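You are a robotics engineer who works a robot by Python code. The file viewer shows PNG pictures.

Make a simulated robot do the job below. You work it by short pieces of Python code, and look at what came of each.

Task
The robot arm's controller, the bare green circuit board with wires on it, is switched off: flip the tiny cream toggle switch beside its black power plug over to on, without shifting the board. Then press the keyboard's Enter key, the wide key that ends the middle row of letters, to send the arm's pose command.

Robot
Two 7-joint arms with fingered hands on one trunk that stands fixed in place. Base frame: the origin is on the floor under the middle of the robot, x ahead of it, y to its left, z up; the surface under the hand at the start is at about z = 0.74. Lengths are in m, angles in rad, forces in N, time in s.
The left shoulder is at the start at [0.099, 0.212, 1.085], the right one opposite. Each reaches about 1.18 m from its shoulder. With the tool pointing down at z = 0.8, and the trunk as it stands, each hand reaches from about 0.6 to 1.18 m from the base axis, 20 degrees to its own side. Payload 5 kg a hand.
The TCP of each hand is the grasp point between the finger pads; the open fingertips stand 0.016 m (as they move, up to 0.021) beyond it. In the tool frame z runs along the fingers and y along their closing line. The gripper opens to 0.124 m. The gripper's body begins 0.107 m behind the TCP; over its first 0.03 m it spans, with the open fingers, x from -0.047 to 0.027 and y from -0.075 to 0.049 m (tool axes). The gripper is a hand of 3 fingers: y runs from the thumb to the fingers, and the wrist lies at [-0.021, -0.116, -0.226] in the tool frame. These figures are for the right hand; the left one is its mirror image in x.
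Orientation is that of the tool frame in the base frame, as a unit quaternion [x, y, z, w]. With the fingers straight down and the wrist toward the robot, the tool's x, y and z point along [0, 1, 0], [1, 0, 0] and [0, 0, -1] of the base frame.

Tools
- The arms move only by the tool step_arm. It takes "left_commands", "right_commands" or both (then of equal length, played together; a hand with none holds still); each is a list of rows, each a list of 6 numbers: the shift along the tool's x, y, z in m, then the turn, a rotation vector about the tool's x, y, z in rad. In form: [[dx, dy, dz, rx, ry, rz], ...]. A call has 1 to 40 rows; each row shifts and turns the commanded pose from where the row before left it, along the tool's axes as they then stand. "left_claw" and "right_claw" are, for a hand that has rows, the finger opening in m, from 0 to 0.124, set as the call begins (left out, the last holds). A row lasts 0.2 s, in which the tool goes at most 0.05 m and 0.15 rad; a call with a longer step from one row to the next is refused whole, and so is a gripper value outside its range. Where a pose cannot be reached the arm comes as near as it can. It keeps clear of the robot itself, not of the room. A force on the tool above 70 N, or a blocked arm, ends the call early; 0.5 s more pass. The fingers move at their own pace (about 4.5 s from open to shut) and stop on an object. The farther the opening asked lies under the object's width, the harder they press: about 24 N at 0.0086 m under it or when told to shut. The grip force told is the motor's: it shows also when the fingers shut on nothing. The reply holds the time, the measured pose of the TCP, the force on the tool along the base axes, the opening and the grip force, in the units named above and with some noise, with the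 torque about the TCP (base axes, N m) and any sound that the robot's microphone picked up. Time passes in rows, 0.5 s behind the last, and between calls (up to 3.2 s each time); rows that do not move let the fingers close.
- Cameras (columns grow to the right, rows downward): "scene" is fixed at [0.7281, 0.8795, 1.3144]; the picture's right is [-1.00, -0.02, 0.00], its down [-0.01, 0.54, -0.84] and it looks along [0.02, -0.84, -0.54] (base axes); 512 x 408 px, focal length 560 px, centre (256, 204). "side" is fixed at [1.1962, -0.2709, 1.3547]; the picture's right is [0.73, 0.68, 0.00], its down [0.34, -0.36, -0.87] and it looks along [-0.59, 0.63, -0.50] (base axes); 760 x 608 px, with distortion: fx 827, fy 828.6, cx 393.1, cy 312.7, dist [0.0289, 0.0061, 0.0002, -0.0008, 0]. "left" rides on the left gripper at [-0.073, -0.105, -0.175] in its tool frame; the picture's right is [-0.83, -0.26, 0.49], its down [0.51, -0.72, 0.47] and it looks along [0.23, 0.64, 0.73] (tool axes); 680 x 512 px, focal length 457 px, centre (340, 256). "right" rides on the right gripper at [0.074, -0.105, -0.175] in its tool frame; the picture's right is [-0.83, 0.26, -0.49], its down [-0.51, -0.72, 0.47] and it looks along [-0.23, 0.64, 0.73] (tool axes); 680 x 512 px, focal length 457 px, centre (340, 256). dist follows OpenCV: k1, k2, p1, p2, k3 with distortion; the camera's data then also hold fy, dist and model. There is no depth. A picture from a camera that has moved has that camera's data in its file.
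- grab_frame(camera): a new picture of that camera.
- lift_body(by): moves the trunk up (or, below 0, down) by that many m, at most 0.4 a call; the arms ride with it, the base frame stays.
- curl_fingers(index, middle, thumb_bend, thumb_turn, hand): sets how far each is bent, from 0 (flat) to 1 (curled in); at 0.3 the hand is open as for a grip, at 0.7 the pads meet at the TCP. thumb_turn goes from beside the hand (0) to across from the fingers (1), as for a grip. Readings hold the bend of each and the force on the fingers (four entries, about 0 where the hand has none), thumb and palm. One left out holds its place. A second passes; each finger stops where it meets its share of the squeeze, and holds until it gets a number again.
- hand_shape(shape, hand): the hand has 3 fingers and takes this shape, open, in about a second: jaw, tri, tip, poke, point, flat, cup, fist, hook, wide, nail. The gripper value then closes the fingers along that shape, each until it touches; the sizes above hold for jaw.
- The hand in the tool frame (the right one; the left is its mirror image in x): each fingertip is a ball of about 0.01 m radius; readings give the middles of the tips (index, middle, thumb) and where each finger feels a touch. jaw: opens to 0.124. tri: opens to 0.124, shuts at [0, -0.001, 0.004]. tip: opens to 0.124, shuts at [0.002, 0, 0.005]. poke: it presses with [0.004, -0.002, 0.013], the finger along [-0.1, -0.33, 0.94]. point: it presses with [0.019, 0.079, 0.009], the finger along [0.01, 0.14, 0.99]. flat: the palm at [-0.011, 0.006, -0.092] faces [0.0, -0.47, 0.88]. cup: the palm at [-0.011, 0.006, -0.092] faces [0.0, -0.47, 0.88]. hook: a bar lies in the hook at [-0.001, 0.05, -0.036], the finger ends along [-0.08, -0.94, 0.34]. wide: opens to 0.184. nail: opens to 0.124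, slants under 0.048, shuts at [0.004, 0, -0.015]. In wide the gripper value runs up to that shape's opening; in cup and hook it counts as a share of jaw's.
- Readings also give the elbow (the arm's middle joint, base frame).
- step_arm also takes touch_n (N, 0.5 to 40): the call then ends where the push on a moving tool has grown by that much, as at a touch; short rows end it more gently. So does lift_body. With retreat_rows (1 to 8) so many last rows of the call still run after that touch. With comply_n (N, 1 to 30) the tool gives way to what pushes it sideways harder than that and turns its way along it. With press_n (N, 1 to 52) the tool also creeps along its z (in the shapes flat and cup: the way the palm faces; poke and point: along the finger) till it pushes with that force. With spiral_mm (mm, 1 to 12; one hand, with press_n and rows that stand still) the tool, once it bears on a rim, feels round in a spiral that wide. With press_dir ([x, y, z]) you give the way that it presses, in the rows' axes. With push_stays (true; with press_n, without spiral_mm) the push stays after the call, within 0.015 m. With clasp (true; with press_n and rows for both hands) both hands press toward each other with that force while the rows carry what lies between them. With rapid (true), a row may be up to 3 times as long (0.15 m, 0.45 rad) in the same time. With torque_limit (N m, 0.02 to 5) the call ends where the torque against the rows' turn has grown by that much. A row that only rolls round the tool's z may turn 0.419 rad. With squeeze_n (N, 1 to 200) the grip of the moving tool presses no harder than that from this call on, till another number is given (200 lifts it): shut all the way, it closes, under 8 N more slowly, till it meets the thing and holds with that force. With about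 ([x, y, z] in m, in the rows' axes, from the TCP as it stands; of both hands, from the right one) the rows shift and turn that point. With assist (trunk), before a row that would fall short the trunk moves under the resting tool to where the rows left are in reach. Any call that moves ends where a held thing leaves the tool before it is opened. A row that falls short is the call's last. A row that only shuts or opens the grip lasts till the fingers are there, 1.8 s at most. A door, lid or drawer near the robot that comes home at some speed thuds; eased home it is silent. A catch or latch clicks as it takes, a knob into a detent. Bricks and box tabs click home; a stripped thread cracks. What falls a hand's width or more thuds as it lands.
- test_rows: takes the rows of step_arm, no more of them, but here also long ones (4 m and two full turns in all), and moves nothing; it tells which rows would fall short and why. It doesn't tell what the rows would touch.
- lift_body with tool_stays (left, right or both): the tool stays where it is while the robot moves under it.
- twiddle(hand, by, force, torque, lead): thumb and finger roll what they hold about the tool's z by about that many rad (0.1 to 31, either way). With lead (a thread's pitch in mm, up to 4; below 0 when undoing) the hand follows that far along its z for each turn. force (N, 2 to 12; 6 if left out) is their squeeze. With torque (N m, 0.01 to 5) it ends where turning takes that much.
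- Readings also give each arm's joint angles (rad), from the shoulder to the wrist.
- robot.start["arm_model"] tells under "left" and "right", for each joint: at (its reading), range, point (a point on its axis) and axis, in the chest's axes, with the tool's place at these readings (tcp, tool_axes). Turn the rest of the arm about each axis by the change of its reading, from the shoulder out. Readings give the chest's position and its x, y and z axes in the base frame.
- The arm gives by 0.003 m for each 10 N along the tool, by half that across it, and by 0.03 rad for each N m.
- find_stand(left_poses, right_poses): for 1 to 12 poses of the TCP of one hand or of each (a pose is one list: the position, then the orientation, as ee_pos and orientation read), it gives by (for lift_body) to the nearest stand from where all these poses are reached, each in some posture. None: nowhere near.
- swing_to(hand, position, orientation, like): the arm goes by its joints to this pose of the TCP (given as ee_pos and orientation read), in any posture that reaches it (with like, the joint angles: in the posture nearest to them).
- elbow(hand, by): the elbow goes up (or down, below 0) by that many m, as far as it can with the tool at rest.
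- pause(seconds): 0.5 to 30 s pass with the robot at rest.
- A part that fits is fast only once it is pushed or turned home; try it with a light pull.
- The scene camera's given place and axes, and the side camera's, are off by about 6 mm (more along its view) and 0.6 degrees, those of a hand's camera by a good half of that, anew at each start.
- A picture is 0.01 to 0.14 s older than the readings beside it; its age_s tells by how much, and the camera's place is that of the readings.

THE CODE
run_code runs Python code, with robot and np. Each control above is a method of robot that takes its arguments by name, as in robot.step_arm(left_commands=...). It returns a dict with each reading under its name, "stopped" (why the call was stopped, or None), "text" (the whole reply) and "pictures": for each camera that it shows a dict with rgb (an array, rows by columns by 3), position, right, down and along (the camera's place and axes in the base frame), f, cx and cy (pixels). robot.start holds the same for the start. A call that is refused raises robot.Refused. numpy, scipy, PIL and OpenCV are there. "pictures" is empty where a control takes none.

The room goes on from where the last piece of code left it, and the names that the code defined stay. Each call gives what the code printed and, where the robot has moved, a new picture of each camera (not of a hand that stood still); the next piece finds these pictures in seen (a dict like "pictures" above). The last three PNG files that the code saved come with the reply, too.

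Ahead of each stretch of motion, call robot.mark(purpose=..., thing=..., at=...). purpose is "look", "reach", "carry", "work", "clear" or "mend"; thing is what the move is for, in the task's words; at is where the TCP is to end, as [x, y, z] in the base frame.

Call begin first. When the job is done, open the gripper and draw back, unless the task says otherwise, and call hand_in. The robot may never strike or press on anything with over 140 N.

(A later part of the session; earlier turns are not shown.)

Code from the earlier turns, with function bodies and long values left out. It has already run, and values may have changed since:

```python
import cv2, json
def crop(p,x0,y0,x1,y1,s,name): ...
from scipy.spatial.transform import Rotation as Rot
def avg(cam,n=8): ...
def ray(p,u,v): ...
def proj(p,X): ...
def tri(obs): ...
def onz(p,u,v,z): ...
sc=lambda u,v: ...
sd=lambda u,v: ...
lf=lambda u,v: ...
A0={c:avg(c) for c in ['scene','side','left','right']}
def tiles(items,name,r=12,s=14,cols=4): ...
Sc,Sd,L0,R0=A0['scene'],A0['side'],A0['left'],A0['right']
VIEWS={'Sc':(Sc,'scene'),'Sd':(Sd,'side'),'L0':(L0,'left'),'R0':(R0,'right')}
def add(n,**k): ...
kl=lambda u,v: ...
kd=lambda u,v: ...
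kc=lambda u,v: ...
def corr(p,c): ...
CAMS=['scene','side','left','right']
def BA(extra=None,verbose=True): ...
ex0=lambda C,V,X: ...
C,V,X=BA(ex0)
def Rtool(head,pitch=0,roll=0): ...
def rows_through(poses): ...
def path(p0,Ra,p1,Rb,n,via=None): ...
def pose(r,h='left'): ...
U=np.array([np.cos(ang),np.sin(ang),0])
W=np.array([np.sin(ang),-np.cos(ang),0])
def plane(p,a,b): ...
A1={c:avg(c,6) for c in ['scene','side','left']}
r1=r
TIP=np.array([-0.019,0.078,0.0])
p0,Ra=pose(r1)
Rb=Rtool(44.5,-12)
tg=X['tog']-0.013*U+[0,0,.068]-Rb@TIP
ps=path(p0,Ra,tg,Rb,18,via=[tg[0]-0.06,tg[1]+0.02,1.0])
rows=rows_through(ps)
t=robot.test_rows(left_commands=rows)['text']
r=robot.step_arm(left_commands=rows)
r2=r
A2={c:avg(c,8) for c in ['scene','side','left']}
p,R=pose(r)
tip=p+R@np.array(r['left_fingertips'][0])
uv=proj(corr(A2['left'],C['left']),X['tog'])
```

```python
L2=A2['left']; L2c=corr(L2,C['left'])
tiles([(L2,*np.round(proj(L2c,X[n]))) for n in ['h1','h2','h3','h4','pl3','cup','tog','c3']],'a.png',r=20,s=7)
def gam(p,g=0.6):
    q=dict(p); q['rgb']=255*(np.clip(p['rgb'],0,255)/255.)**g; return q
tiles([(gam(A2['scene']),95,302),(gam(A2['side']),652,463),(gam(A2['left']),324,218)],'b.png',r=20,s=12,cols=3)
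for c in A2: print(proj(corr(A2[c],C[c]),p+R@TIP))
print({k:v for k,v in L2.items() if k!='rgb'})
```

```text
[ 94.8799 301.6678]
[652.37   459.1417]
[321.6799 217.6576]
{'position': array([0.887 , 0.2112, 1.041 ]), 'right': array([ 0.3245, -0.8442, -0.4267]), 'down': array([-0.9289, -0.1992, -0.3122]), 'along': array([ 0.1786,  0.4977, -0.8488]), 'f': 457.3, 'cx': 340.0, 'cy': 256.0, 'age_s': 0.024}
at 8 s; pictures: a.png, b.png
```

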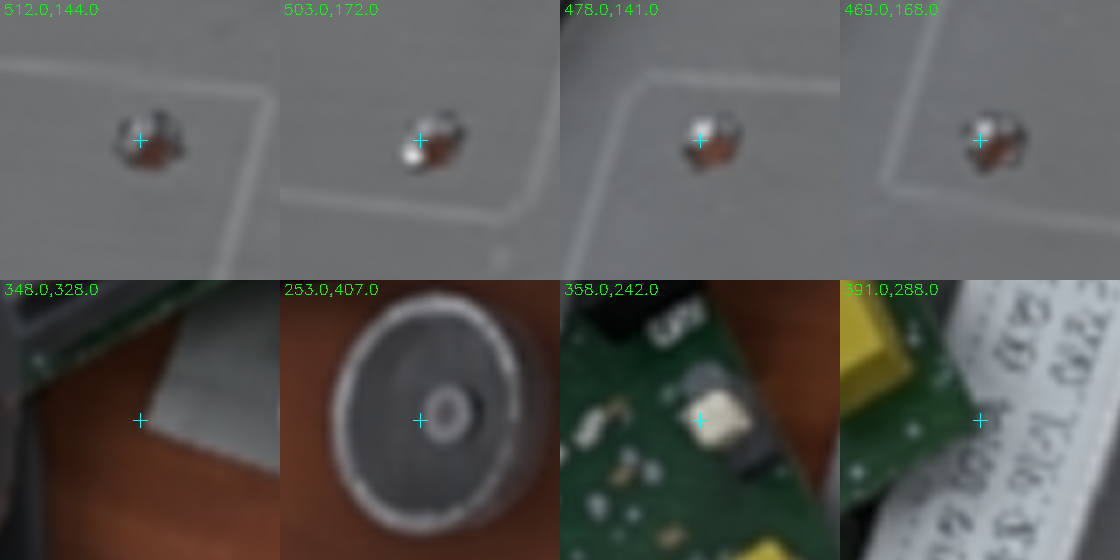

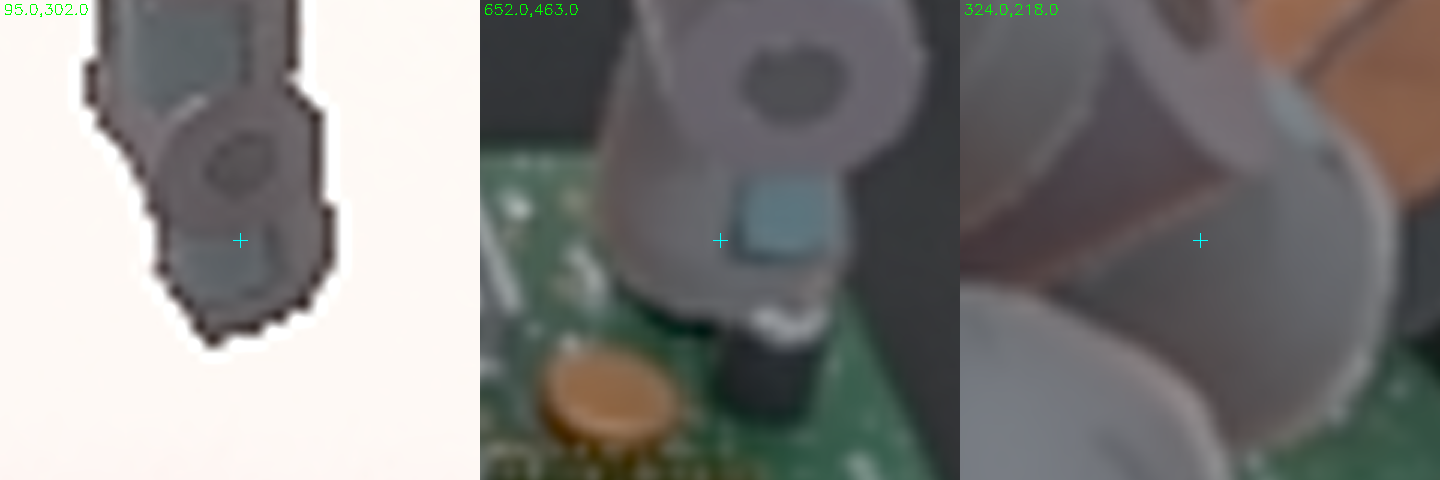

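```python
VIEWS['L2']=(L2,'left')
t7=lambda u0,v0,x,y,cx,cy:(u0+(x-cx)/7,v0+(y-cy)/7)
add('h1',L2=t7(512,144,149,141,140,140)); add('h2',L2=t7(503,172,432,141,420,140)); add('h3',L2=t7(478,141,711,141,700,140)); add('h4',L2=t7(469,168,994,141,980,140))
add('pl3',L2=t7(348,328,146,429,140,420)); add('cup',L2=t7(253,407,427,413,420,420)); add('c3',L2=t7(391,288,983,427,980,420))
t9=lambda x,y:(358+(x-540)/9,242+(y-540)/9)
add('tog',L2=t9(557,536)); add('yellow',L2=t9(616,813)); add('scr2',L2=t9(612,1024))
# yellow top corners
s20=lambda x,y:(630+x/20,495+y/20); c20=lambda x,y:(70+x/20,330+y/20)
add('y_out_near',L2=t9(633,694),Sd=s20(203,382),Sc=c20(712,265))
add('y_in_near',L2=t9(516,768),Sd=s20(155,232),Sc=c20(790,345))
add('ON',L2=t9(510,418),Sd=s20(836,510))
def toolpose_from_cam(pic):
    # tool frame from the camera's given pose (finer than the 3-digit quaternion)
    Rc=np.array([pic['right'],pic['down'],pic['along']]).T
    return Rc
Rc0=toolpose_from_cam(L0); Rct=Rtool(0,0).T@Rc0; print(Rct)
Rct2=Rot.from_quat(r2['left_orientation']).as_matrix().T@toolpose_from_cam(L2); print(Rct2)
TIPOBS=[(pose(r1),'Sc',(366.4,137.5)),(pose(r1),'Sd',(430.3,136.5)),(pose(r2),'Sc',(95.5,302.4)),(pose(r2),'Sd',(652.4,460.0)),(pose(r2),'L2',(323.3,219.5))]
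def ex1(C,V,X):
    out=ex0(C,V,X)
    for (p,R),v,uv in TIPOBS: out+=list((proj(V[v],p+R@TIP)-uv)/1.0)
    return out
C,V,X=BA(ex1)
for (p,R),v,uv in TIPOBS: print(v,proj(V[v],p+R@TIP)-uv)
tipv,e=tri([(V[v],*uv) for _,v,uv in TIPOBS[2:]]); print('tip seen',tipv,e,'kin',p+R@TIP)
d=X['c3']-X['c1']; print('long axis',np.degrees(np.arctan2(d[1],d[0])))
for n in ['yellow','y_out_near','y_in_near','scr3','ON','c3','c1']:
    d=X[n]-X['tog']; print(n,np.round(1000*np.array([d@U,d@W,d[2]]),1))
```

```text
[[-0.8307  0.5069  0.2303]
 [-0.2624 -0.7213  0.6409]
 [ 0.4909  0.4721  0.7322]]
[[-0.83    0.5082  0.23  ]
 [-0.2644 -0.7215  0.64  ]
 [ 0.4912  0.4703  0.7332]]
scene [-0.0014 -0.0041 -0.0038  0.0002 -0.0032  0.0103]
side [-0.0023  0.0005 -0.004  -0.0003 -0.003   0.0022]
left [-0.0001 -0.0005 -0.0018 -0.0007  0.0063  0.0036]
right [-0.0004 -0.001   0.0001  0.0032 -0.0019 -0.0037]
tog [0.9591 0.36   0.7645] [0.0005 0.0006 0.0008] {'Sc': (-0.1, -0.3), 'Sd': (0.2, 0.2), 'L0': (0.0, 0.2), 'L2': (-0.1, 0.1)}
yellow [0.9395 0.3497 0.76  ] [0.0005 0.0006 0.0008] {'Sc': (-0.1, -0.4), 'Sd': (0.1, 0.4), 'L0': (-0.1, 0.0), 'L2': (-0.2, 0.2)}
btn [0.9075 0.4446 0.7586] [0.0005 0.0006 0.0008] {'Sc': (-0.1, 0.1), 'Sd': (0.0, -0.2), 'L0': (0.3, -0.1)}
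cap1 [0.9281 0.4256 0.7603] [0.0005 0.0006 0.0008] {'Sc': (0.2, -0.0), 'Sd': (0.3, -0.1), 'L0': (0.3, 0.1)}
cap2 [0.9177 0.4319 0.7607] [0.0005 0.0006 0.0008] {'Sc': (0.0, -0.1), 'Sd': (0.0, 0.1), 'L0': (-0.1, 0.1)}
orange [0.9201 0.4105 0.7559] [0.0005 0.0006 0.0008] {'Sc': (-0.1, -0.1), 'Sd': (0.0, 0.0), 'L0': (-0.0, 0.2)}
scr1 [0.8664 0.4047 0.7542] [0.0005 0.0006 0.0008] {'Sc': (0.2, -0.2), 'Sd': (0.1, 0.2), 'L0': (-0.3, 0.1)}
scr2 [0.9247 0.3472 0.7534] [0.0005 0.0006 0.0008] {'Sc': (-0.1, 0.1), 'Sd': (-0.2, -0.2), 'L0': (-0.4, 0.1), 'L2': (0.3, -0.0)}
scr3 [0.9663 0.3695 0.7513] [0.0005 0.0006 0.0008] {'Sc': (0.1, 0.1), 'Sd': (-0.0, 0.0), 'L0': (-0.1, -0.1)}
c1 [0.8598 0.4054 0.7525] [0.0005 0.0007 0.0008] {'Sc': (0.4, 0.0), 'Sd': (-0.2, 0.3), 'L0': (-0.7, -0.3)}
c3 [0.9343 0.3316 0.7511] [0.0005 0.0006 0.0008] {'Sc': (0.5, 0.3), 'Sd': (0.2, -0.5), 'L0': (0.4, 0.1), 'L2': (0.3, -0.3)}
f12 [0.7975 0.139  0.7577] [0.0007 0.0007 0.0008] {'L0': (-0.1, -0.1), 'Sd': (-0.0, -0.0), 'Sc': (0.0, 0.1), 'R0': (0.0, 0.0)}
f11 [0.7919 0.1601 0.7577] [0.0007 0.0007 0.0008] {'L0': (-0.3, 0.1), 'Sd': (-0.0, -0.0), 'Sc': (0.1, -0.1), 'R0': (0.1, 0.1)}
back [0.7743 0.1435 0.7574] [0.0007 0.0007 0.0008] {'L0': (0.1, 0.1), 'Sd': (-0.1, -0.0), 'Sc': (-0.0, 0.1), 'R0': (-0.0, -0.2)}
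enter [0.7373 0.1363 0.7576] [0.0007 0.0008 0.0008] {'L0': (0.1, 0.1), 'Sd': (0.1, -0.0), 'Sc': (-0.1, -0.1)}
up [0.7212 0.1193 0.7576] [0.0008 0.0008 0.0008] {'L0': (-0.0, -0.1), 'Sd': (0.0, 0.0), 'Sc': (0.1, 0.0)}
rightk [0.7033 0.1151 0.7579] [0.0008 0.0008 0.0009] {'L0': (0.0, -0.1), 'Sd': (0.0, -0.0), 'Sc': (0.0, 0.2)}
leftk [0.6936 0.1508 0.7575] [0.0007 0.0008 0.0008] {'L0': (0.0, 0.1), 'Sd': (0.2, 0.1), 'Sc': (0.1, -0.2)}
f7 [0.7696 0.2449 0.7572] [0.0006 0.0007 0.0008] {'L0': (0.1, -0.1), 'Sd': (0.1, -0.0), 'Sc': (0.1, 0.1)}
pl1 [0.8935 0.0574 0.7418] [0.0009 0.0008 0.0009] {'Sc': (-0.0, 0.2), 'L0': (0.0, 0.0), 'R0': (0.0, -0.0)}
pl2 [1.1948 0.0516 0.7418] [0.0014 0.001  0.001 ] {'Sc': (0.0, 0.0), 'L0': (-0.1, 0.1), 'R0': (0.1, -0.0)}
pl3 [0.8995 0.3576 0.7417] [0.0005 0.0007 0.0008] {'Sd': (-0.5, -0.1), 'L0': (-0.3, 0.2), 'L2': (0.1, -0.3)}
pap1 [0.5416 0.3832 0.7398] [0.0007 0.0009 0.0008] {'Sc': (-0.1, 0.0), 'L0': (-0.0, -0.0), 'Sd': (-0.1, -0.1)}
h1 [1.0569 0.281  0.7422] [0.0007 0.0006 0.001 ] {'Sc': (-0.1, -0.0), 'L0': (0.1, 0.0), 'R0': (-0.1, 0.1), 'L2': (0.0, -0.1)}
h2 [1.0349 0.2814 0.7421] [0.0007 0.0006 0.0009] {'Sc': (-0.2, -0.0), 'L0': (0.3, -0.0), 'R0': (-0.1, 0.0), 'L2': (-0.0, -0.0)}
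h3 [1.0574 0.305  0.7419] [0.0007 0.0006 0.0009] {'Sc': (-0.0, 0.0), 'L0': (0.2, -0.1), 'R0': (0.1, 0.0), 'L2': (-0.1, -0.0)}
h4 [1.0355 0.3053 0.7418] [0.0006 0.0006 0.0008] {'Sc': (-0.1, 0.1), 'L0': (0.3, -0.2), 'Sd': (0.0, 0.0), 'R0': (-0.1, -0.0), 'L2': (-0.1, -0.0)}
cup [0.8242 0.4092 0.7472] [0.0005 0.0006 0.0007] {'Sc': (-0.0, 0.3), 'L0': (0.1, -0.5), 'Sd': (0.1, 0.1), 'L2': (-0.1, 0.2)}
y_out_near [0.9489 0.3516 0.7597] [0.0005 0.0006 0.0008] {'L2': (-0.1, 0.4), 'Sd': (0.2, 0.1), 'Sc': (-0.4, -0.2)}
y_in_near [0.9414 0.3593 0.7598] [0.0005 0.0006 0.0008] {'L2': (-0.0, -0.1), 'Sd': (-0.3, -0.0), 'Sc': (-0.2, 0.1)}
ON [0.9723 0.3758 0.7496] [0.0005 0.0008 0.001 ] {'L2': (-0.0, -0.0), 'Sd': (-0.1, 0.0)}
Sc [-0.3996  0.1759]
Sd [-0.7353 -0.2529]
Sc [-0.0376  0.0988]
Sd [-0.4561 -0.4203]
L2 [ 0.0375 -0.3516]
tip seen [0.9504 0.3508 0.8316] [array([-0.1,  0.2]), array([-0.4, -0.2]), array([ 0.3, -0.4])] kin [0.9503 0.3508 0.8317]
long axis -44.727140623989776
yellow [-21.2  -6.5  -4.5]
y_out_near [-13.2  -1.2  -4.8]
y_in_near [-13.1 -12.   -4.6]
scr3 [ 11.8  -1.8 -13.1]
ON [ 20.5  -2.1 -14.9]
c3 [-37.6   2.9 -13.4]
c1 [ -39. -102.  -12.]
at 8 s; pictures: none, as the robot has not moved
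```

```python
ang=np.radians(45.0); U=np.array([np.cos(ang),np.sin(ang),0]); W=np.array([np.sin(ang),-np.cos(ang),0]); Z=np.array([0,0,1.])
T=X['tog'].copy()
B=lambda u,w,z:T+(u*U+w*W+z*Z)/1000
def inB(x): d=np.array(x)-T; return np.round(1000*np.array([d@U,d@W,d[2]]),1)
def ball(r): p,R=pose(r); return p+R@TIP
def show(r):
    print('stopped',r['stopped'],'ball',inB(ball(r)),{k:r[k] for k in r if k.startswith('left') and any(s in k for s in['force','touch','tips','moment'])},[l for l in r['text'].split('\n') if 'sound' in l or 'click' in l or 'heard' in l])
def shift(r,goal,n,**k):
    p,R=pose(r); d=np.array(goal)-ball(r)
    return robot.step_arm(left_commands=rows_through(path(p,R,p+d,R,n)),**k)
g=B(-12.5,0.7,13)
robot.mark(purpose='reach',thing='cream toggle switch',at=[float(a) for a in B(-12.5,0.7,6)-Rb@TIP])
r=shift(r2,g,8); show(r); r3=r
def look(n=6):
    A={c:avg(c,n) for c in ['scene','side','left']}
    tiles([(gam(A['side'],.7),652,508),(gam(A['scene'],.7),98,342)],'a.png',r=26,s=13,cols=2)
    tiles([(gam(A['left'],.8),340,225)],'b.png',r=60,s=7,cols=1)
    return A
A3=look()
for c in A3: print(c,proj(corr(A3[c],C[c]),ball(r)))
```

```text
stopped None ball [-13.   -0.6  12.6] {'left_wrist_force': [-0.9, -0.3, -0.1], 'left_moment': [0.01, 0.01, 0.0], 'left_gripper_force': 0.1, 'left_finger forces': [0.0, 0.0, 0.0, 0.1, 0.0, 0.0], 'left_fingertips': [[-0.0193, 0.0762, -0.0007], [0.0141, -0.009, -0.069], [-0.0161, 0.0383, -0.0329]]} []
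scene [102.7606 333.5054]
side [643.2108 501.6389]
left [322.6511 217.8118]
at 10 s; pictures: scene, left, side, a.png, b.png
```

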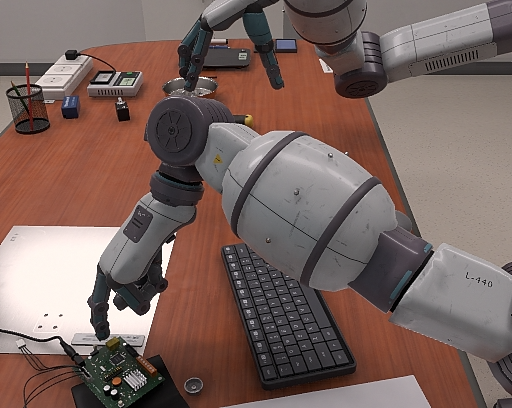

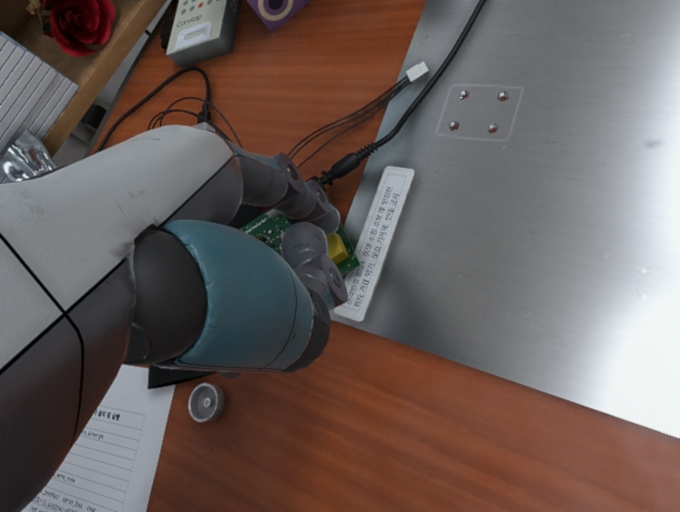

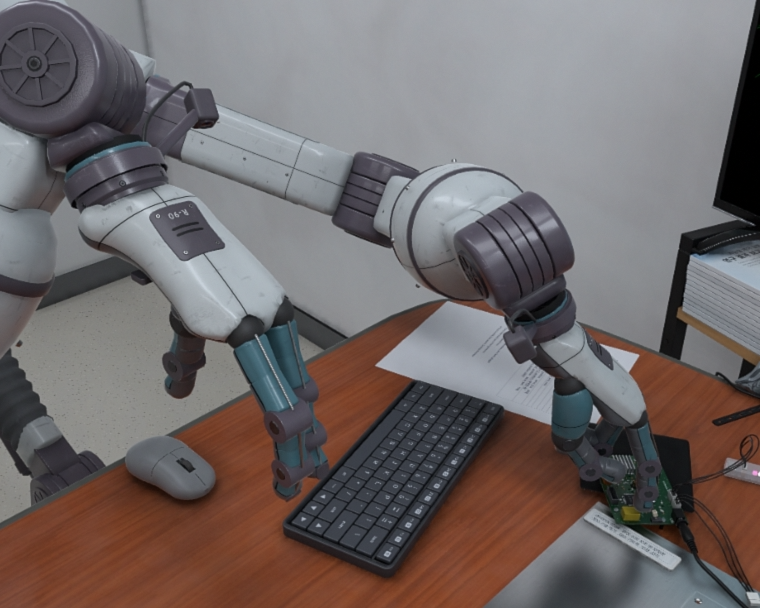

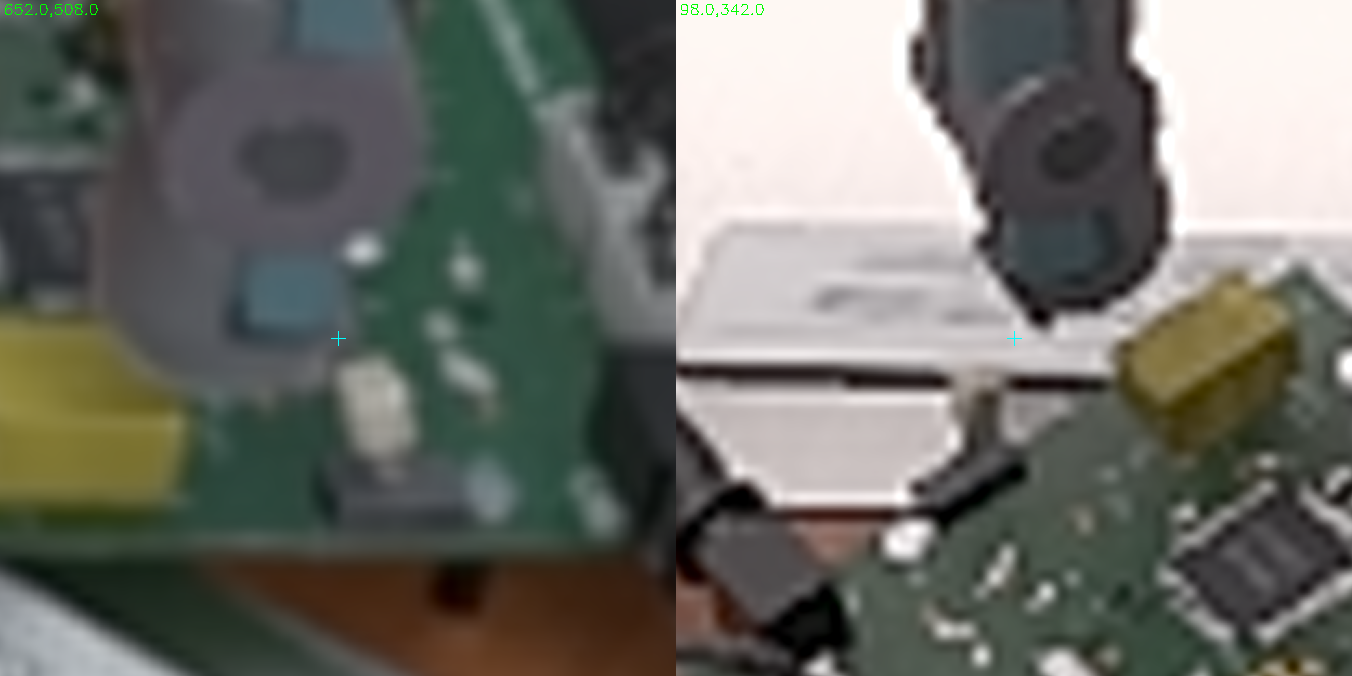

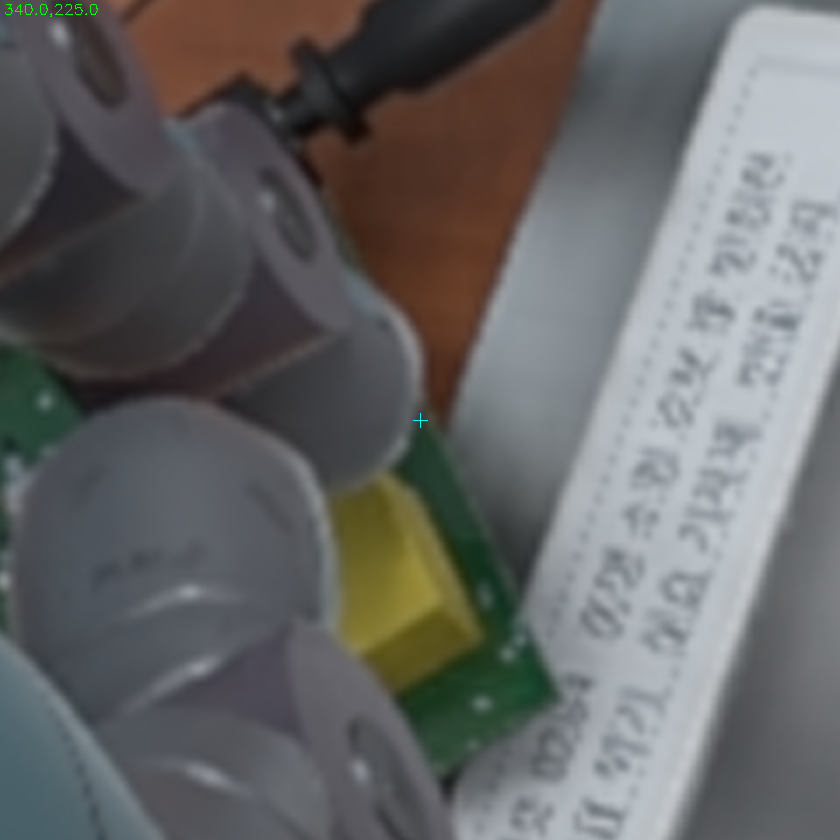

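```python
x,e=tri([(V['Sd'],643.3,502.5),(V['Sc'],102.8,333.5)]); print('ball',inB(x),e)
x,e=tri([(V['Sd'],651,511.6),(V['Sc'],100.15,341.15)]); print('nail',inB(x),e)
r=shift(r3,B(-11.5,1.0,5.8),3,touch_n=2.0); show(r); r4=r
A4=look()
```

```text
ball [-13.2  -0.   12.1] [array([-0.1, -0. ]), array([-0.1,  0. ])]
nail [-6.   1.2  1.5] [array([-1.9, -0.4]), array([-1.4,  0.4])]
stopped None ball [-12.3   3.    6.7] {'left_wrist_force': [0.0, 0.0, -0.5], 'left_moment': [0.0, 0.0, -0.01], 'left_gripper_force': 0.1, 'left_finger forces': [0.0, 0.0, 0.0, 0.0, 0.1, 0.1], 'left_fingertips': [[-0.0193, 0.0762, -0.0007], [0.0141, -0.009, -0.069], [-0.0161, 0.0383, -0.0329]]} []
at 11 s; pictures: scene, left, side, a.png, b.png
```

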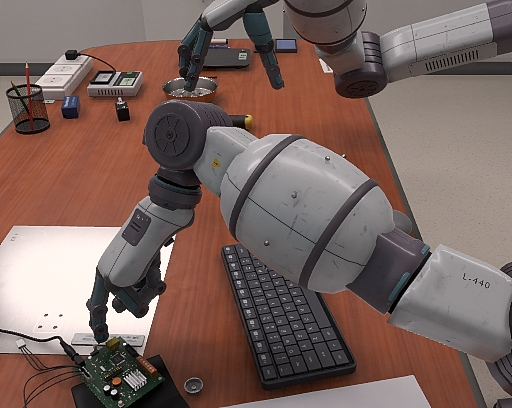

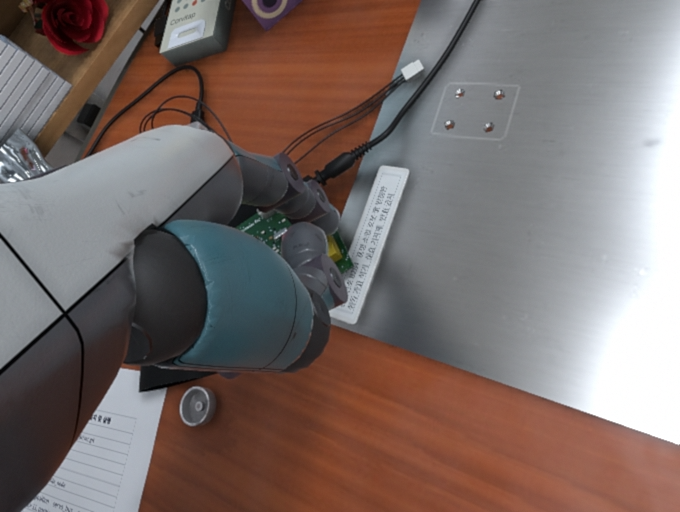

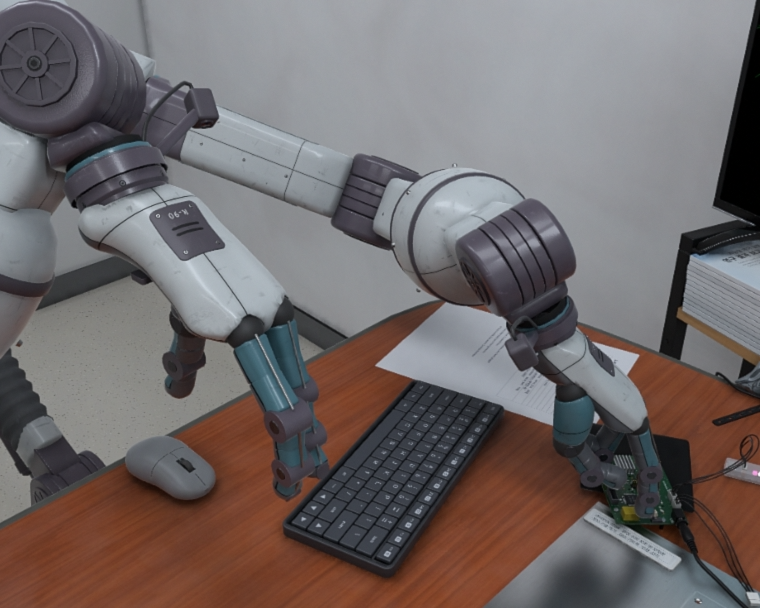

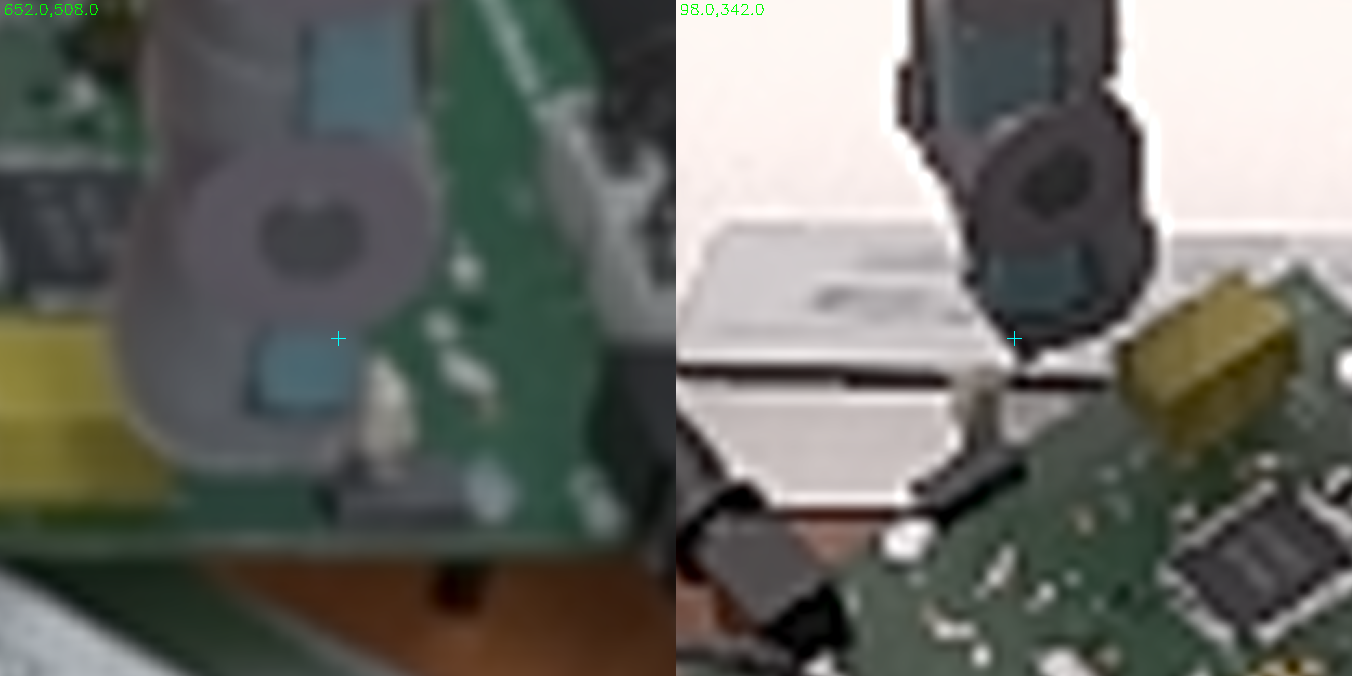

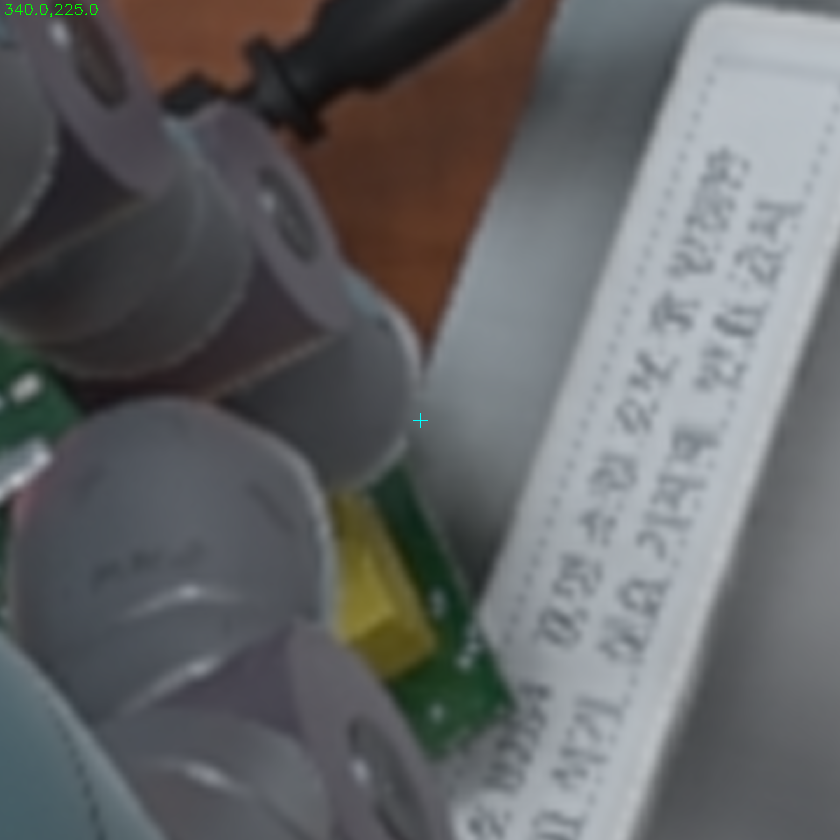

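```python
def track(Pa,Pb,box,sr=14):
    x0,y0,x1,y1=box; s=8
    a=np.asarray(Pa['rgb'],np.float32); b=np.asarray(Pb['rgb'],np.float32)
    H,Wd=b.shape[:2]; X0,Y0,X1,Y1=max(0,x0-sr),max(0,y0-sr),min(Wd,x1+sr),min(H,y1+sr)
    ta=cv2.resize(a[Y0:Y1,X0:X1],None,fx=s,fy=s,interpolation=cv2.INTER_CUBIC)[(y0-Y0)*s:(y1-Y0)*s,(x0-X0)*s:(x1-X0)*s]
    tb=cv2.resize(b[Y0:Y1,X0:X1],None,fx=s,fy=s,interpolation=cv2.INTER_CUBIC)
    m=cv2.matchTemplate(tb,ta,cv2.TM_CCOEFF_NORMED); _,v,_,l=cv2.minMaxLoc(m)
    return np.array([l[0]/s-(x0-X0),l[1]/s-(y0-Y0)]),round(v,2)
def ball_seen(A):
    d1,v1=track(A3['side'],A['side'],(637,486,653,509),20); d2,v2=track(A3['scene'],A['scene'],(95,318,111,333))
    x,e=tri([(V['Sd'],643.3+d1[0],502.3+d1[1]),(V['Sc'],102.8+d2[0],333.5+d2[1])]); return inB(x),v1,v2,e
def board(A):
    return track(A0['scene'],A['scene'],(100,372,150,402),4),track(A0['scene'],A['scene'],(62,345,86,368),4),track(A0['side'],A['side'],(668,500,692,535),4)
print(ball_seen(A4)); print(board(A4))
g=robot.grab_frame(camera='left'); print(g.keys()); print(g['text'])
```

```text
(array([-11.7,   1.9,   6.2]), 0.9, 0.98, [array([-0.1, -0. ]), array([-0.,  0.])])
((array([0., 0.]), 0.98), (array([0., 0.]), 1.0), (array([0., 0.]), 0.98))
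dict_keys(['stopped', 'text', 'taken', 'pictures'])
taken
at 11 s; pictures: none, as the robot has not moved
```

```python
def nudge(r,du,dw,dz,n,still=0,**k):
    p,R=pose(r); d=R.T@(du*U+dw*W+dz*Z)/1000/n
    return robot.step_arm(left_commands=[[float(a) for a in d]+[0,0,0]]*n+[[0]*6]*still,**k)
robot.mark(purpose='work',thing='cream toggle switch',at=[float(a) for a in B(-3.5,1,6)-Rb@TIP])
r=nudge(r4,5.5,-0.9,-0.4,6,still=2,touch_n=3.0); show(r); r5=r
A5=look(); print(ball_seen(A5)); print(board(A5))
```

```text
stopped None ball [-5.4  2.6  7.2] {'left_wrist_force': [1.2, -0.3, 0.0], 'left_mean force': [-0.18, -0.56, -0.04], 'left_moment': [-0.02, -0.03, -0.03], 'left_gripper_force': 0.2, 'left_finger forces': [0.3, 0.1, 0.0, 0.1, 0.0, 0.0], 'left_fingertips': [[-0.0193, 0.0762, -0.0007], [0.0141, -0.009, -0.069], [-0.0161, 0.0383, -0.0329]], 'left_touch': [[-0.0157, 0.0859, 0.005], None, None]} []
(array([-5.8,  0.4,  5.5]), 0.88, 0.96, [array([-0., -0.]), array([-0.,  0.])])
((array([-0.875,  0.5  ]), 0.92), (array([-4.,  0.]), 0.88), (array([ 3.   , -0.375]), 0.94))
at 13 s; pictures: scene, left, side, a.png, b.png
```

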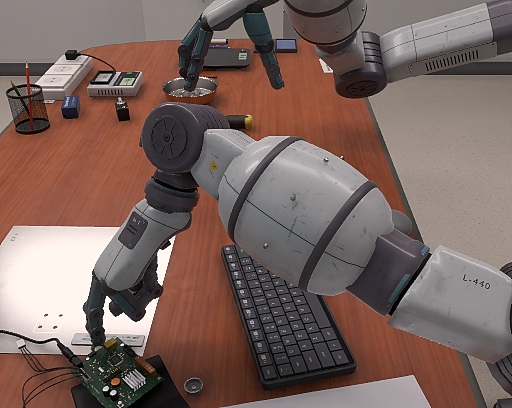

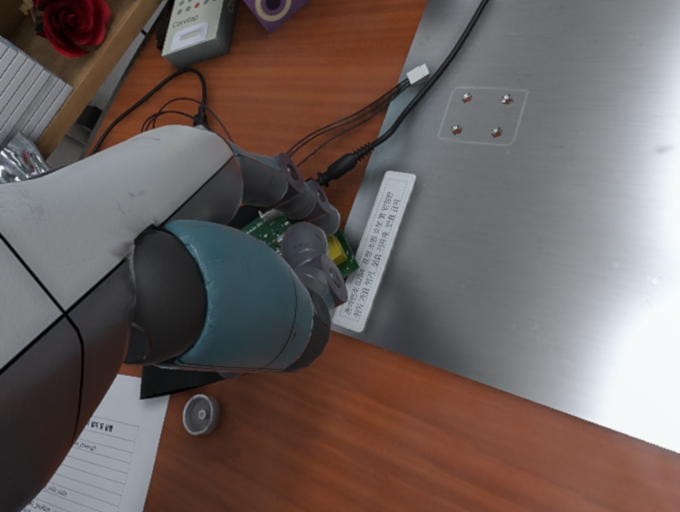

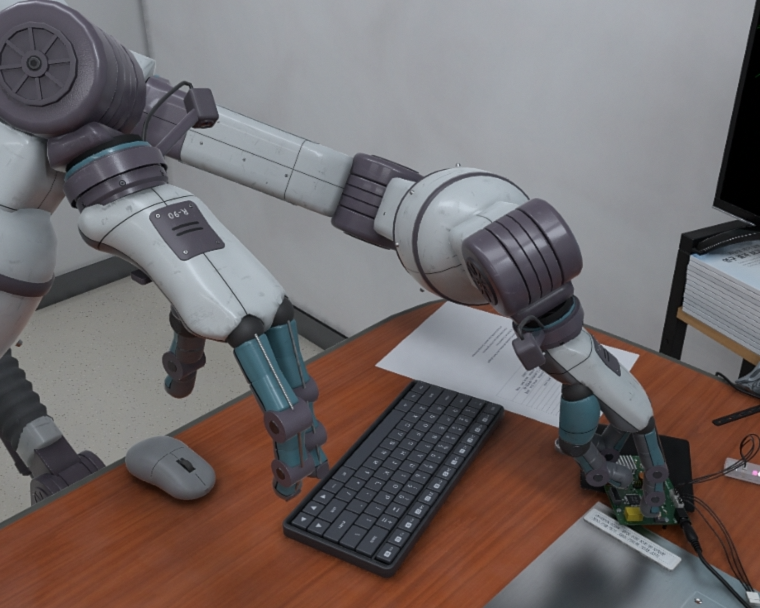

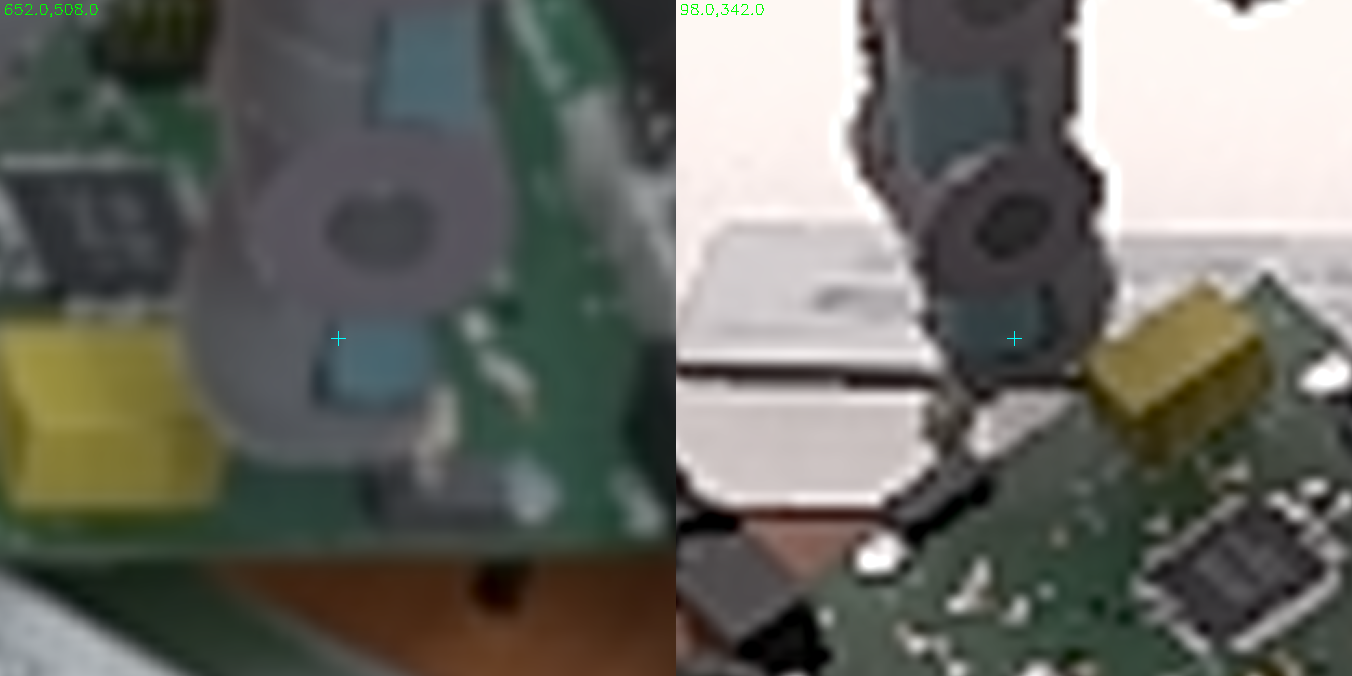

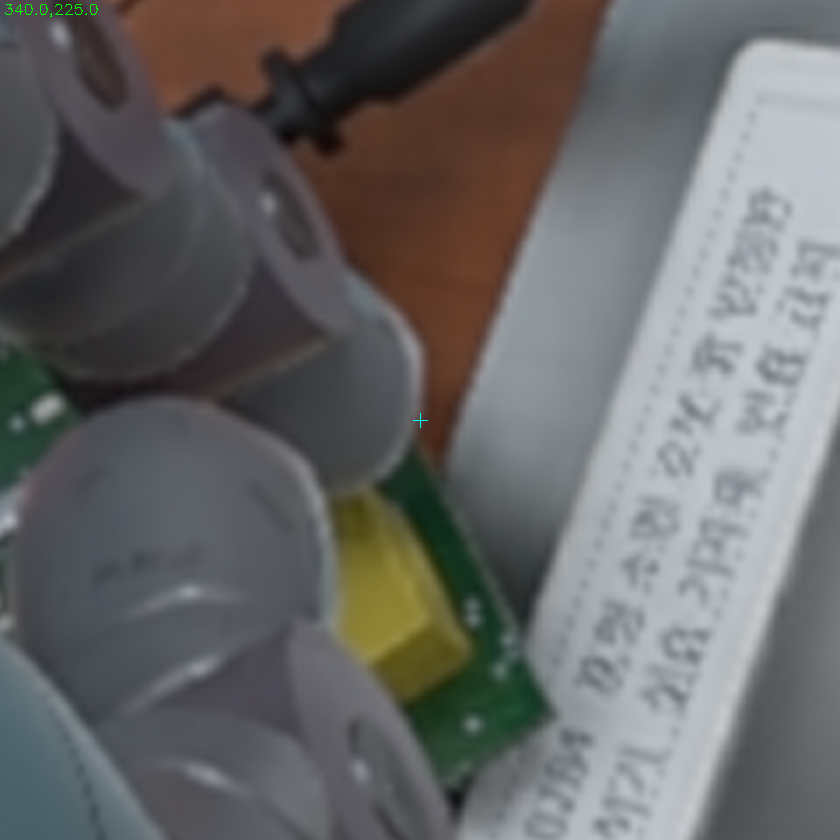

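```python
def board_pose(A,pts=None):
    src=[];dst=[]
    for n,cam,v,rr in (pts or [('orange','scene','Sc',5),('cap1','scene','Sc',4),('cap2','scene','Sc',4),('scr1','scene','Sc',4),('btn','scene','Sc',3),('scr2','scene','Sc',3),('scr3','scene','Sc',3),('ON','side','Sd',4),('scr3','side','Sd',3)]):
        u,vv=np.round(proj(V[v],X[n])).astype(int); d,q=track(A0[cam],A[cam],(u-rr,vv-rr,u+rr,vv+rr),6)
        if q<0.8: continue
        x=onz(V[v],*(proj(V[v],X[n])+d),X[n][2]); src.append(inB(X[n])[:2]); dst.append(inB(x)[:2]); print(n,cam,q,dst[-1]-src[-1])
    src=np.array(src);dst=np.array(dst); c0=np.array([-2,-50.])
    M=np.vstack([[[1,0,-(s-c0)[1]],[0,1,(s-c0)[0]]] for s in src]); s=np.linalg.lstsq(M,(dst-src).ravel(),rcond=None)[0]
    print('board centre shift mm',s[:2],'turn deg',np.degrees(s[2]))
    return lambda q:(lambda b:B(b[0]+s[0]-s[2]*(b[1]-c0[1]),b[1]+s[1]+s[2]*(b[0]-c0[0]),b[2]))(inB(q))
mv=board_pose(A5)
D=mv(X['orange']); T2=mv(T); print(inB(D),inB(T2))
TIPR=np.array([0.0185,0.078,0.0])
def tippath(b0,Ra,b1,Rb_,n,tip,ctrl=None,rot_from=0.0):
    rv=Rot.from_matrix(Ra.T@Rb_).as_rotvec(); out=[]; pts=[np.array(b0)]+[np.array(c) for c in (ctrl or [])]+[np.array(b1)]
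    for i in range(n+1):
        t=i/n; s=0.5-0.5*np.cos(np.pi*t); q=pts
        while len(q)>1: q=[(1-s)*a+s*b for a,b in zip(q[:-1],q[1:])]
        tr=np.clip((t-rot_from)/(1-rot_from),0,1); R_=Ra@Rot.from_rotvec(rv*(0.5-0.5*np.cos(np.pi*tr))).as_matrix()
        out.append((q[0]-R_@tip,R_))
    return out
pl,Rl=pose(r5); bl=ball(r5); pr,Rr=pose(r5,'right'); br=pr+Rr@TIPR
for (hl,ptl,ptr) in [(-20,-20,-12),(-20,-20,-6),(-20,-20,0),(-30,-20,-12)]:
    RL=Rtool(hl,ptl); RR=Rtool(46,ptr)
    Lp=tippath(bl,Rl,D+0.035*Z,RL,18,TIP,[bl-0.012*U+0.035*Z,D+0.07*Z],0.15)
    Rp=tippath(br,Rr,T2-0.013*U+0.035*Z,RR,16,TIPR)
    Lp2=Lp+[Lp[-1]]*8+[(Lp[-1][0]-0.027*Z,RL)]*2
    Rp2=[Rp[0]]*10+Rp+[(Rp[-1][0]-0.03*Z,RR),(Rp[-1][0]-0.03*Z+0.013*U,RR)]
    print(hl,ptl,ptr,robot.test_rows(left_commands=rows_through(Lp2),right_commands=rows_through(Rp2))['text'])
```

```text
orange scene 0.97 [ 1.6 -0.1]
cap1 scene 0.98 [ 1.6 -0.3]
cap2 scene 0.98 [ 1.1 -0.1]
scr1 scene 0.94 [0.9 0.8]
btn scene 0.93 [ 0.6 -0.1]
scr2 scene 0.93 [3.1 1.1]
scr3 scene 0.94 [3.1 0.1]
ON side 0.98 [3.3 0.3]
scr3 side 0.98 [3.1 0.3]
board centre shift mm [1.9803 0.4165] turn deg -1.3838279513310883
[  9.9 -63.1  -8.6] [3.2 0.4 0. ]
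-20 -20 -12 every row is in reach
left fingertips at the last pose, as now bent (base frame): [[0.919, 0.412, 0.763], [0.877, 0.463, 0.857], [0.896, 0.424, 0.806]]
right fingertips at the last pose, as now bent (base frame): [[0.962, 0.35, 0.768], [0.981, 0.333, 0.766], [0.872, 0.243, 0.799]]
-20 -20 -6 every row is in reach
left fingertips at the last pose, as now bent (base frame): [[0.919, 0.412, 0.763], [0.877, 0.463, 0.857], [0.896, 0.424, 0.806]]
right fingertips at the last pose, as now bent (base frame): [[0.963, 0.35, 0.767], [0.981, 0.334, 0.766], [0.87, 0.242, 0.784]]
-20 -20 0 every row is in reach
left fingertips at the last pose, as now bent (base frame): [[0.919, 0.412, 0.763], [0.877, 0.463, 0.857], [0.896, 0.424, 0.806]]
right fingertips at the last pose, as now bent (base frame): [[0.963, 0.35, 0.766], [0.981, 0.334, 0.765], [0.87, 0.241, 0.768]]
-30 -20 -12 every row is in reach
left fingertips at the last pose, as now bent (base frame): [[0.919, 0.412, 0.763], [0.886, 0.47, 0.857], [0.898, 0.428, 0.806]]
right fingertips at the last pose, as now bent (base frame): [[0.962, 0.35, 0.768], [0.981, 0.333, 0.766], [0.872, 0.243, 0.799]]
at 13 s; pictures: scene, side
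```

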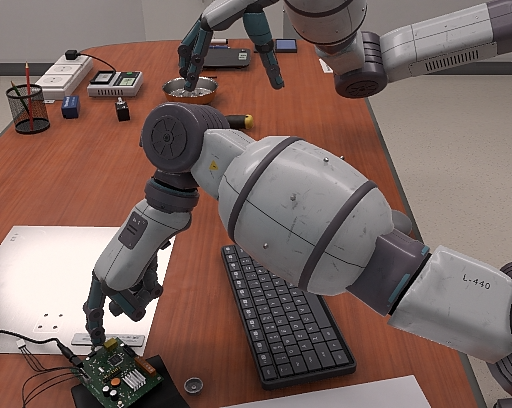

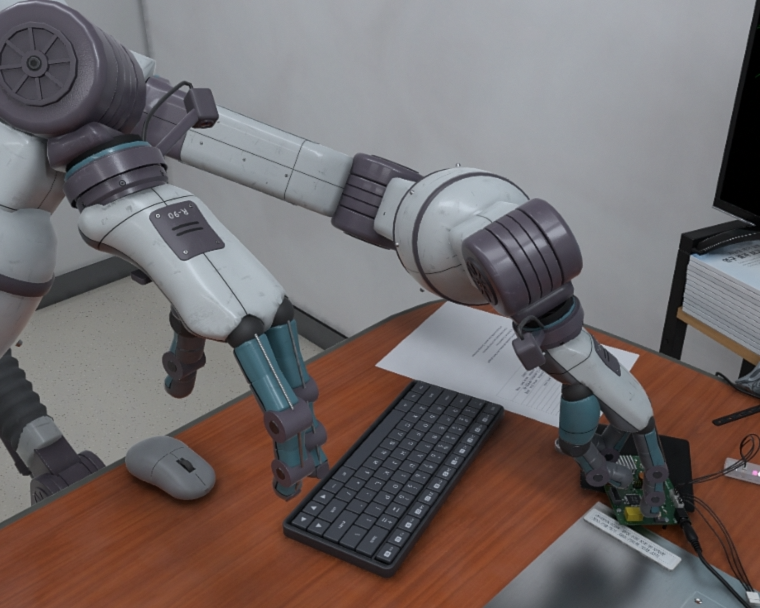

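```python
RL=Rtool(-22,-14); RR=Rtool(44,-12)
hL=np.array([np.cos(np.radians(-22)),np.sin(np.radians(-22)),0])
gl=D+0.001*hL+0.028*Z; gr=T2-0.013*U+0.035*Z
robot.mark(purpose='reach',thing='circuit board (to hold it) and its toggle switch',at=[float(a) for a in gl-RL@TIP])
r=robot.hand_shape(shape='point',hand='right'); print(r['right_fingertips'])
pl,Rl=pose(r); bl=ball(r); pr,Rr=pose(r,'right'); br=pr+Rr@TIPR
Lp=tippath(bl,Rl,gl,RL,18,TIP,[bl-0.014*U+0.035*Z,D+0.07*Z],0.15)
Rp=tippath(br,Rr,gr,RR,18,TIPR,[gr+[-0.01,-0.05,0.14]])
Lr=rows_through(Lp+[Lp[-1]]*9); Rr_=rows_through([Rp[0]]*9+Rp)
t=robot.test_rows(left_commands=Lr,right_commands=Rr_)['text']; print(t); assert t.startswith('every row')
r=robot.step_arm(left_commands=Lr,right_commands=Rr_); print(r['text']); r6=r
def ballR(r): p,R=pose(r,'right'); return p+R@TIPR
print(inB(ball(r)),inB(gl),inB(ballR(r)),inB(gr))
A6={c:avg(c,6) for c in CAMS}
tiles([(gam(A6['side'],.7),648,485),(gam(A6['scene'],.7),108,355)],'a.png',r=48,s=7,cols=2)
mv=board_pose(A6)
```

```text
[[0.0181, 0.0777, 0.0004], [-0.0141, -0.0093, -0.0677], [0.0228, 0.0402, -0.0326]]
every row is in reach
left fingertips at the last pose, as now bent (base frame): [[0.92, 0.412, 0.783], [0.871, 0.468, 0.871], [0.893, 0.426, 0.824]]
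right fingertips at the last pose, as now bent (base frame): [[0.952, 0.353, 0.8], [0.923, 0.28, 0.884], [0.927, 0.336, 0.84]]
time: 20.3
left_ee_pos: [0.8577, 0.4563, 0.8024]
left_orientation: [0.822, 0.556, -0.069, -0.1]
left_wrist_force: [-1.1, -0.3, 0.2]
left_moment: [-0.05, -0.02, -0.01]
left_finger_gap: 0.0354
left_gripper_force: 0.0
left_shape: fingers
left_bend: [0.29, 1.0, 1.0, 0.92]
left_finger forces: [0.0, 0.1, 0.0, 0.1, 0.1, 0.0]
left_fingertips: [[-0.0193, 0.0762, -0.0007], [0.0141, -0.009, -0.069], [-0.0161, 0.0383, -0.0329]]
left_joint angles: [1.693, 0.909, -0.805, 1.325, 1.234, -1.421, -0.129]
left_elbow: [0.3826, 0.5723, 0.9533]
right_ee_pos: [0.9093, 0.287, 0.8155]
right_orientation: [0.389, 0.916, -0.096, -0.04]
right_wrist_force: [0.8, 1.1, 0.0]
right_moment: [0.04, 0.0, 0.01]
right_finger_gap: 0.0
right_gripper_force: 0.0
right_shape: point
right_bend: [0.27, 1.0, 1.0, 0.87]
right_finger forces: [0.0, 0.1, 0.0, 0.0, 0.1, 0.0]
right_fingertips: [[0.0189, 0.0775, 0.0], [-0.014, -0.0092, -0.0703], [0.0227, 0.0371, -0.0328]]
right_joint angles: [2.133, -0.19, -1.463, 0.675, 1.389, -1.157, 0.099]
right_elbow: [0.5613, -0.0863, 1.0572]
left joints allow a turn about the tool's z of: [1.396, -2.094]
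right joints allow a turn about the tool's z of: [1.047, -0.349]
trunk travel left (down, up): [-0.273, 0.29]
chest position: [0.0824, -0.0007, 1.0968]
chest axes: [[0.8069, 0.0001, -0.5907], [0.0, 1.0, 0.0001], [0.5907, -0.0001, 0.8069]]
[  8.7 -62.8  19.2] [ 10.2 -62.2  19.4] [-10.2  -0.8  34.9] [-9.8  0.4 35. ]
cap1 scene 0.98 [ 1.5 -0.1]
cap2 scene 0.97 [1.2 0. ]
scr1 scene 0.96 [0.7 1. ]
btn scene 0.95 [0.7 0. ]
scr2 scene 0.93 [3.1 1.1]
scr3 scene 0.94 [3.1 0.1]
ON side 0.99 [3.2 0.1]
scr3 side 0.98 [3.1 0.6]
board centre shift mm [1.9627 0.5378] turn deg -1.3838499054393845
at 20 s; pictures: scene, right, left, side, a.png
```

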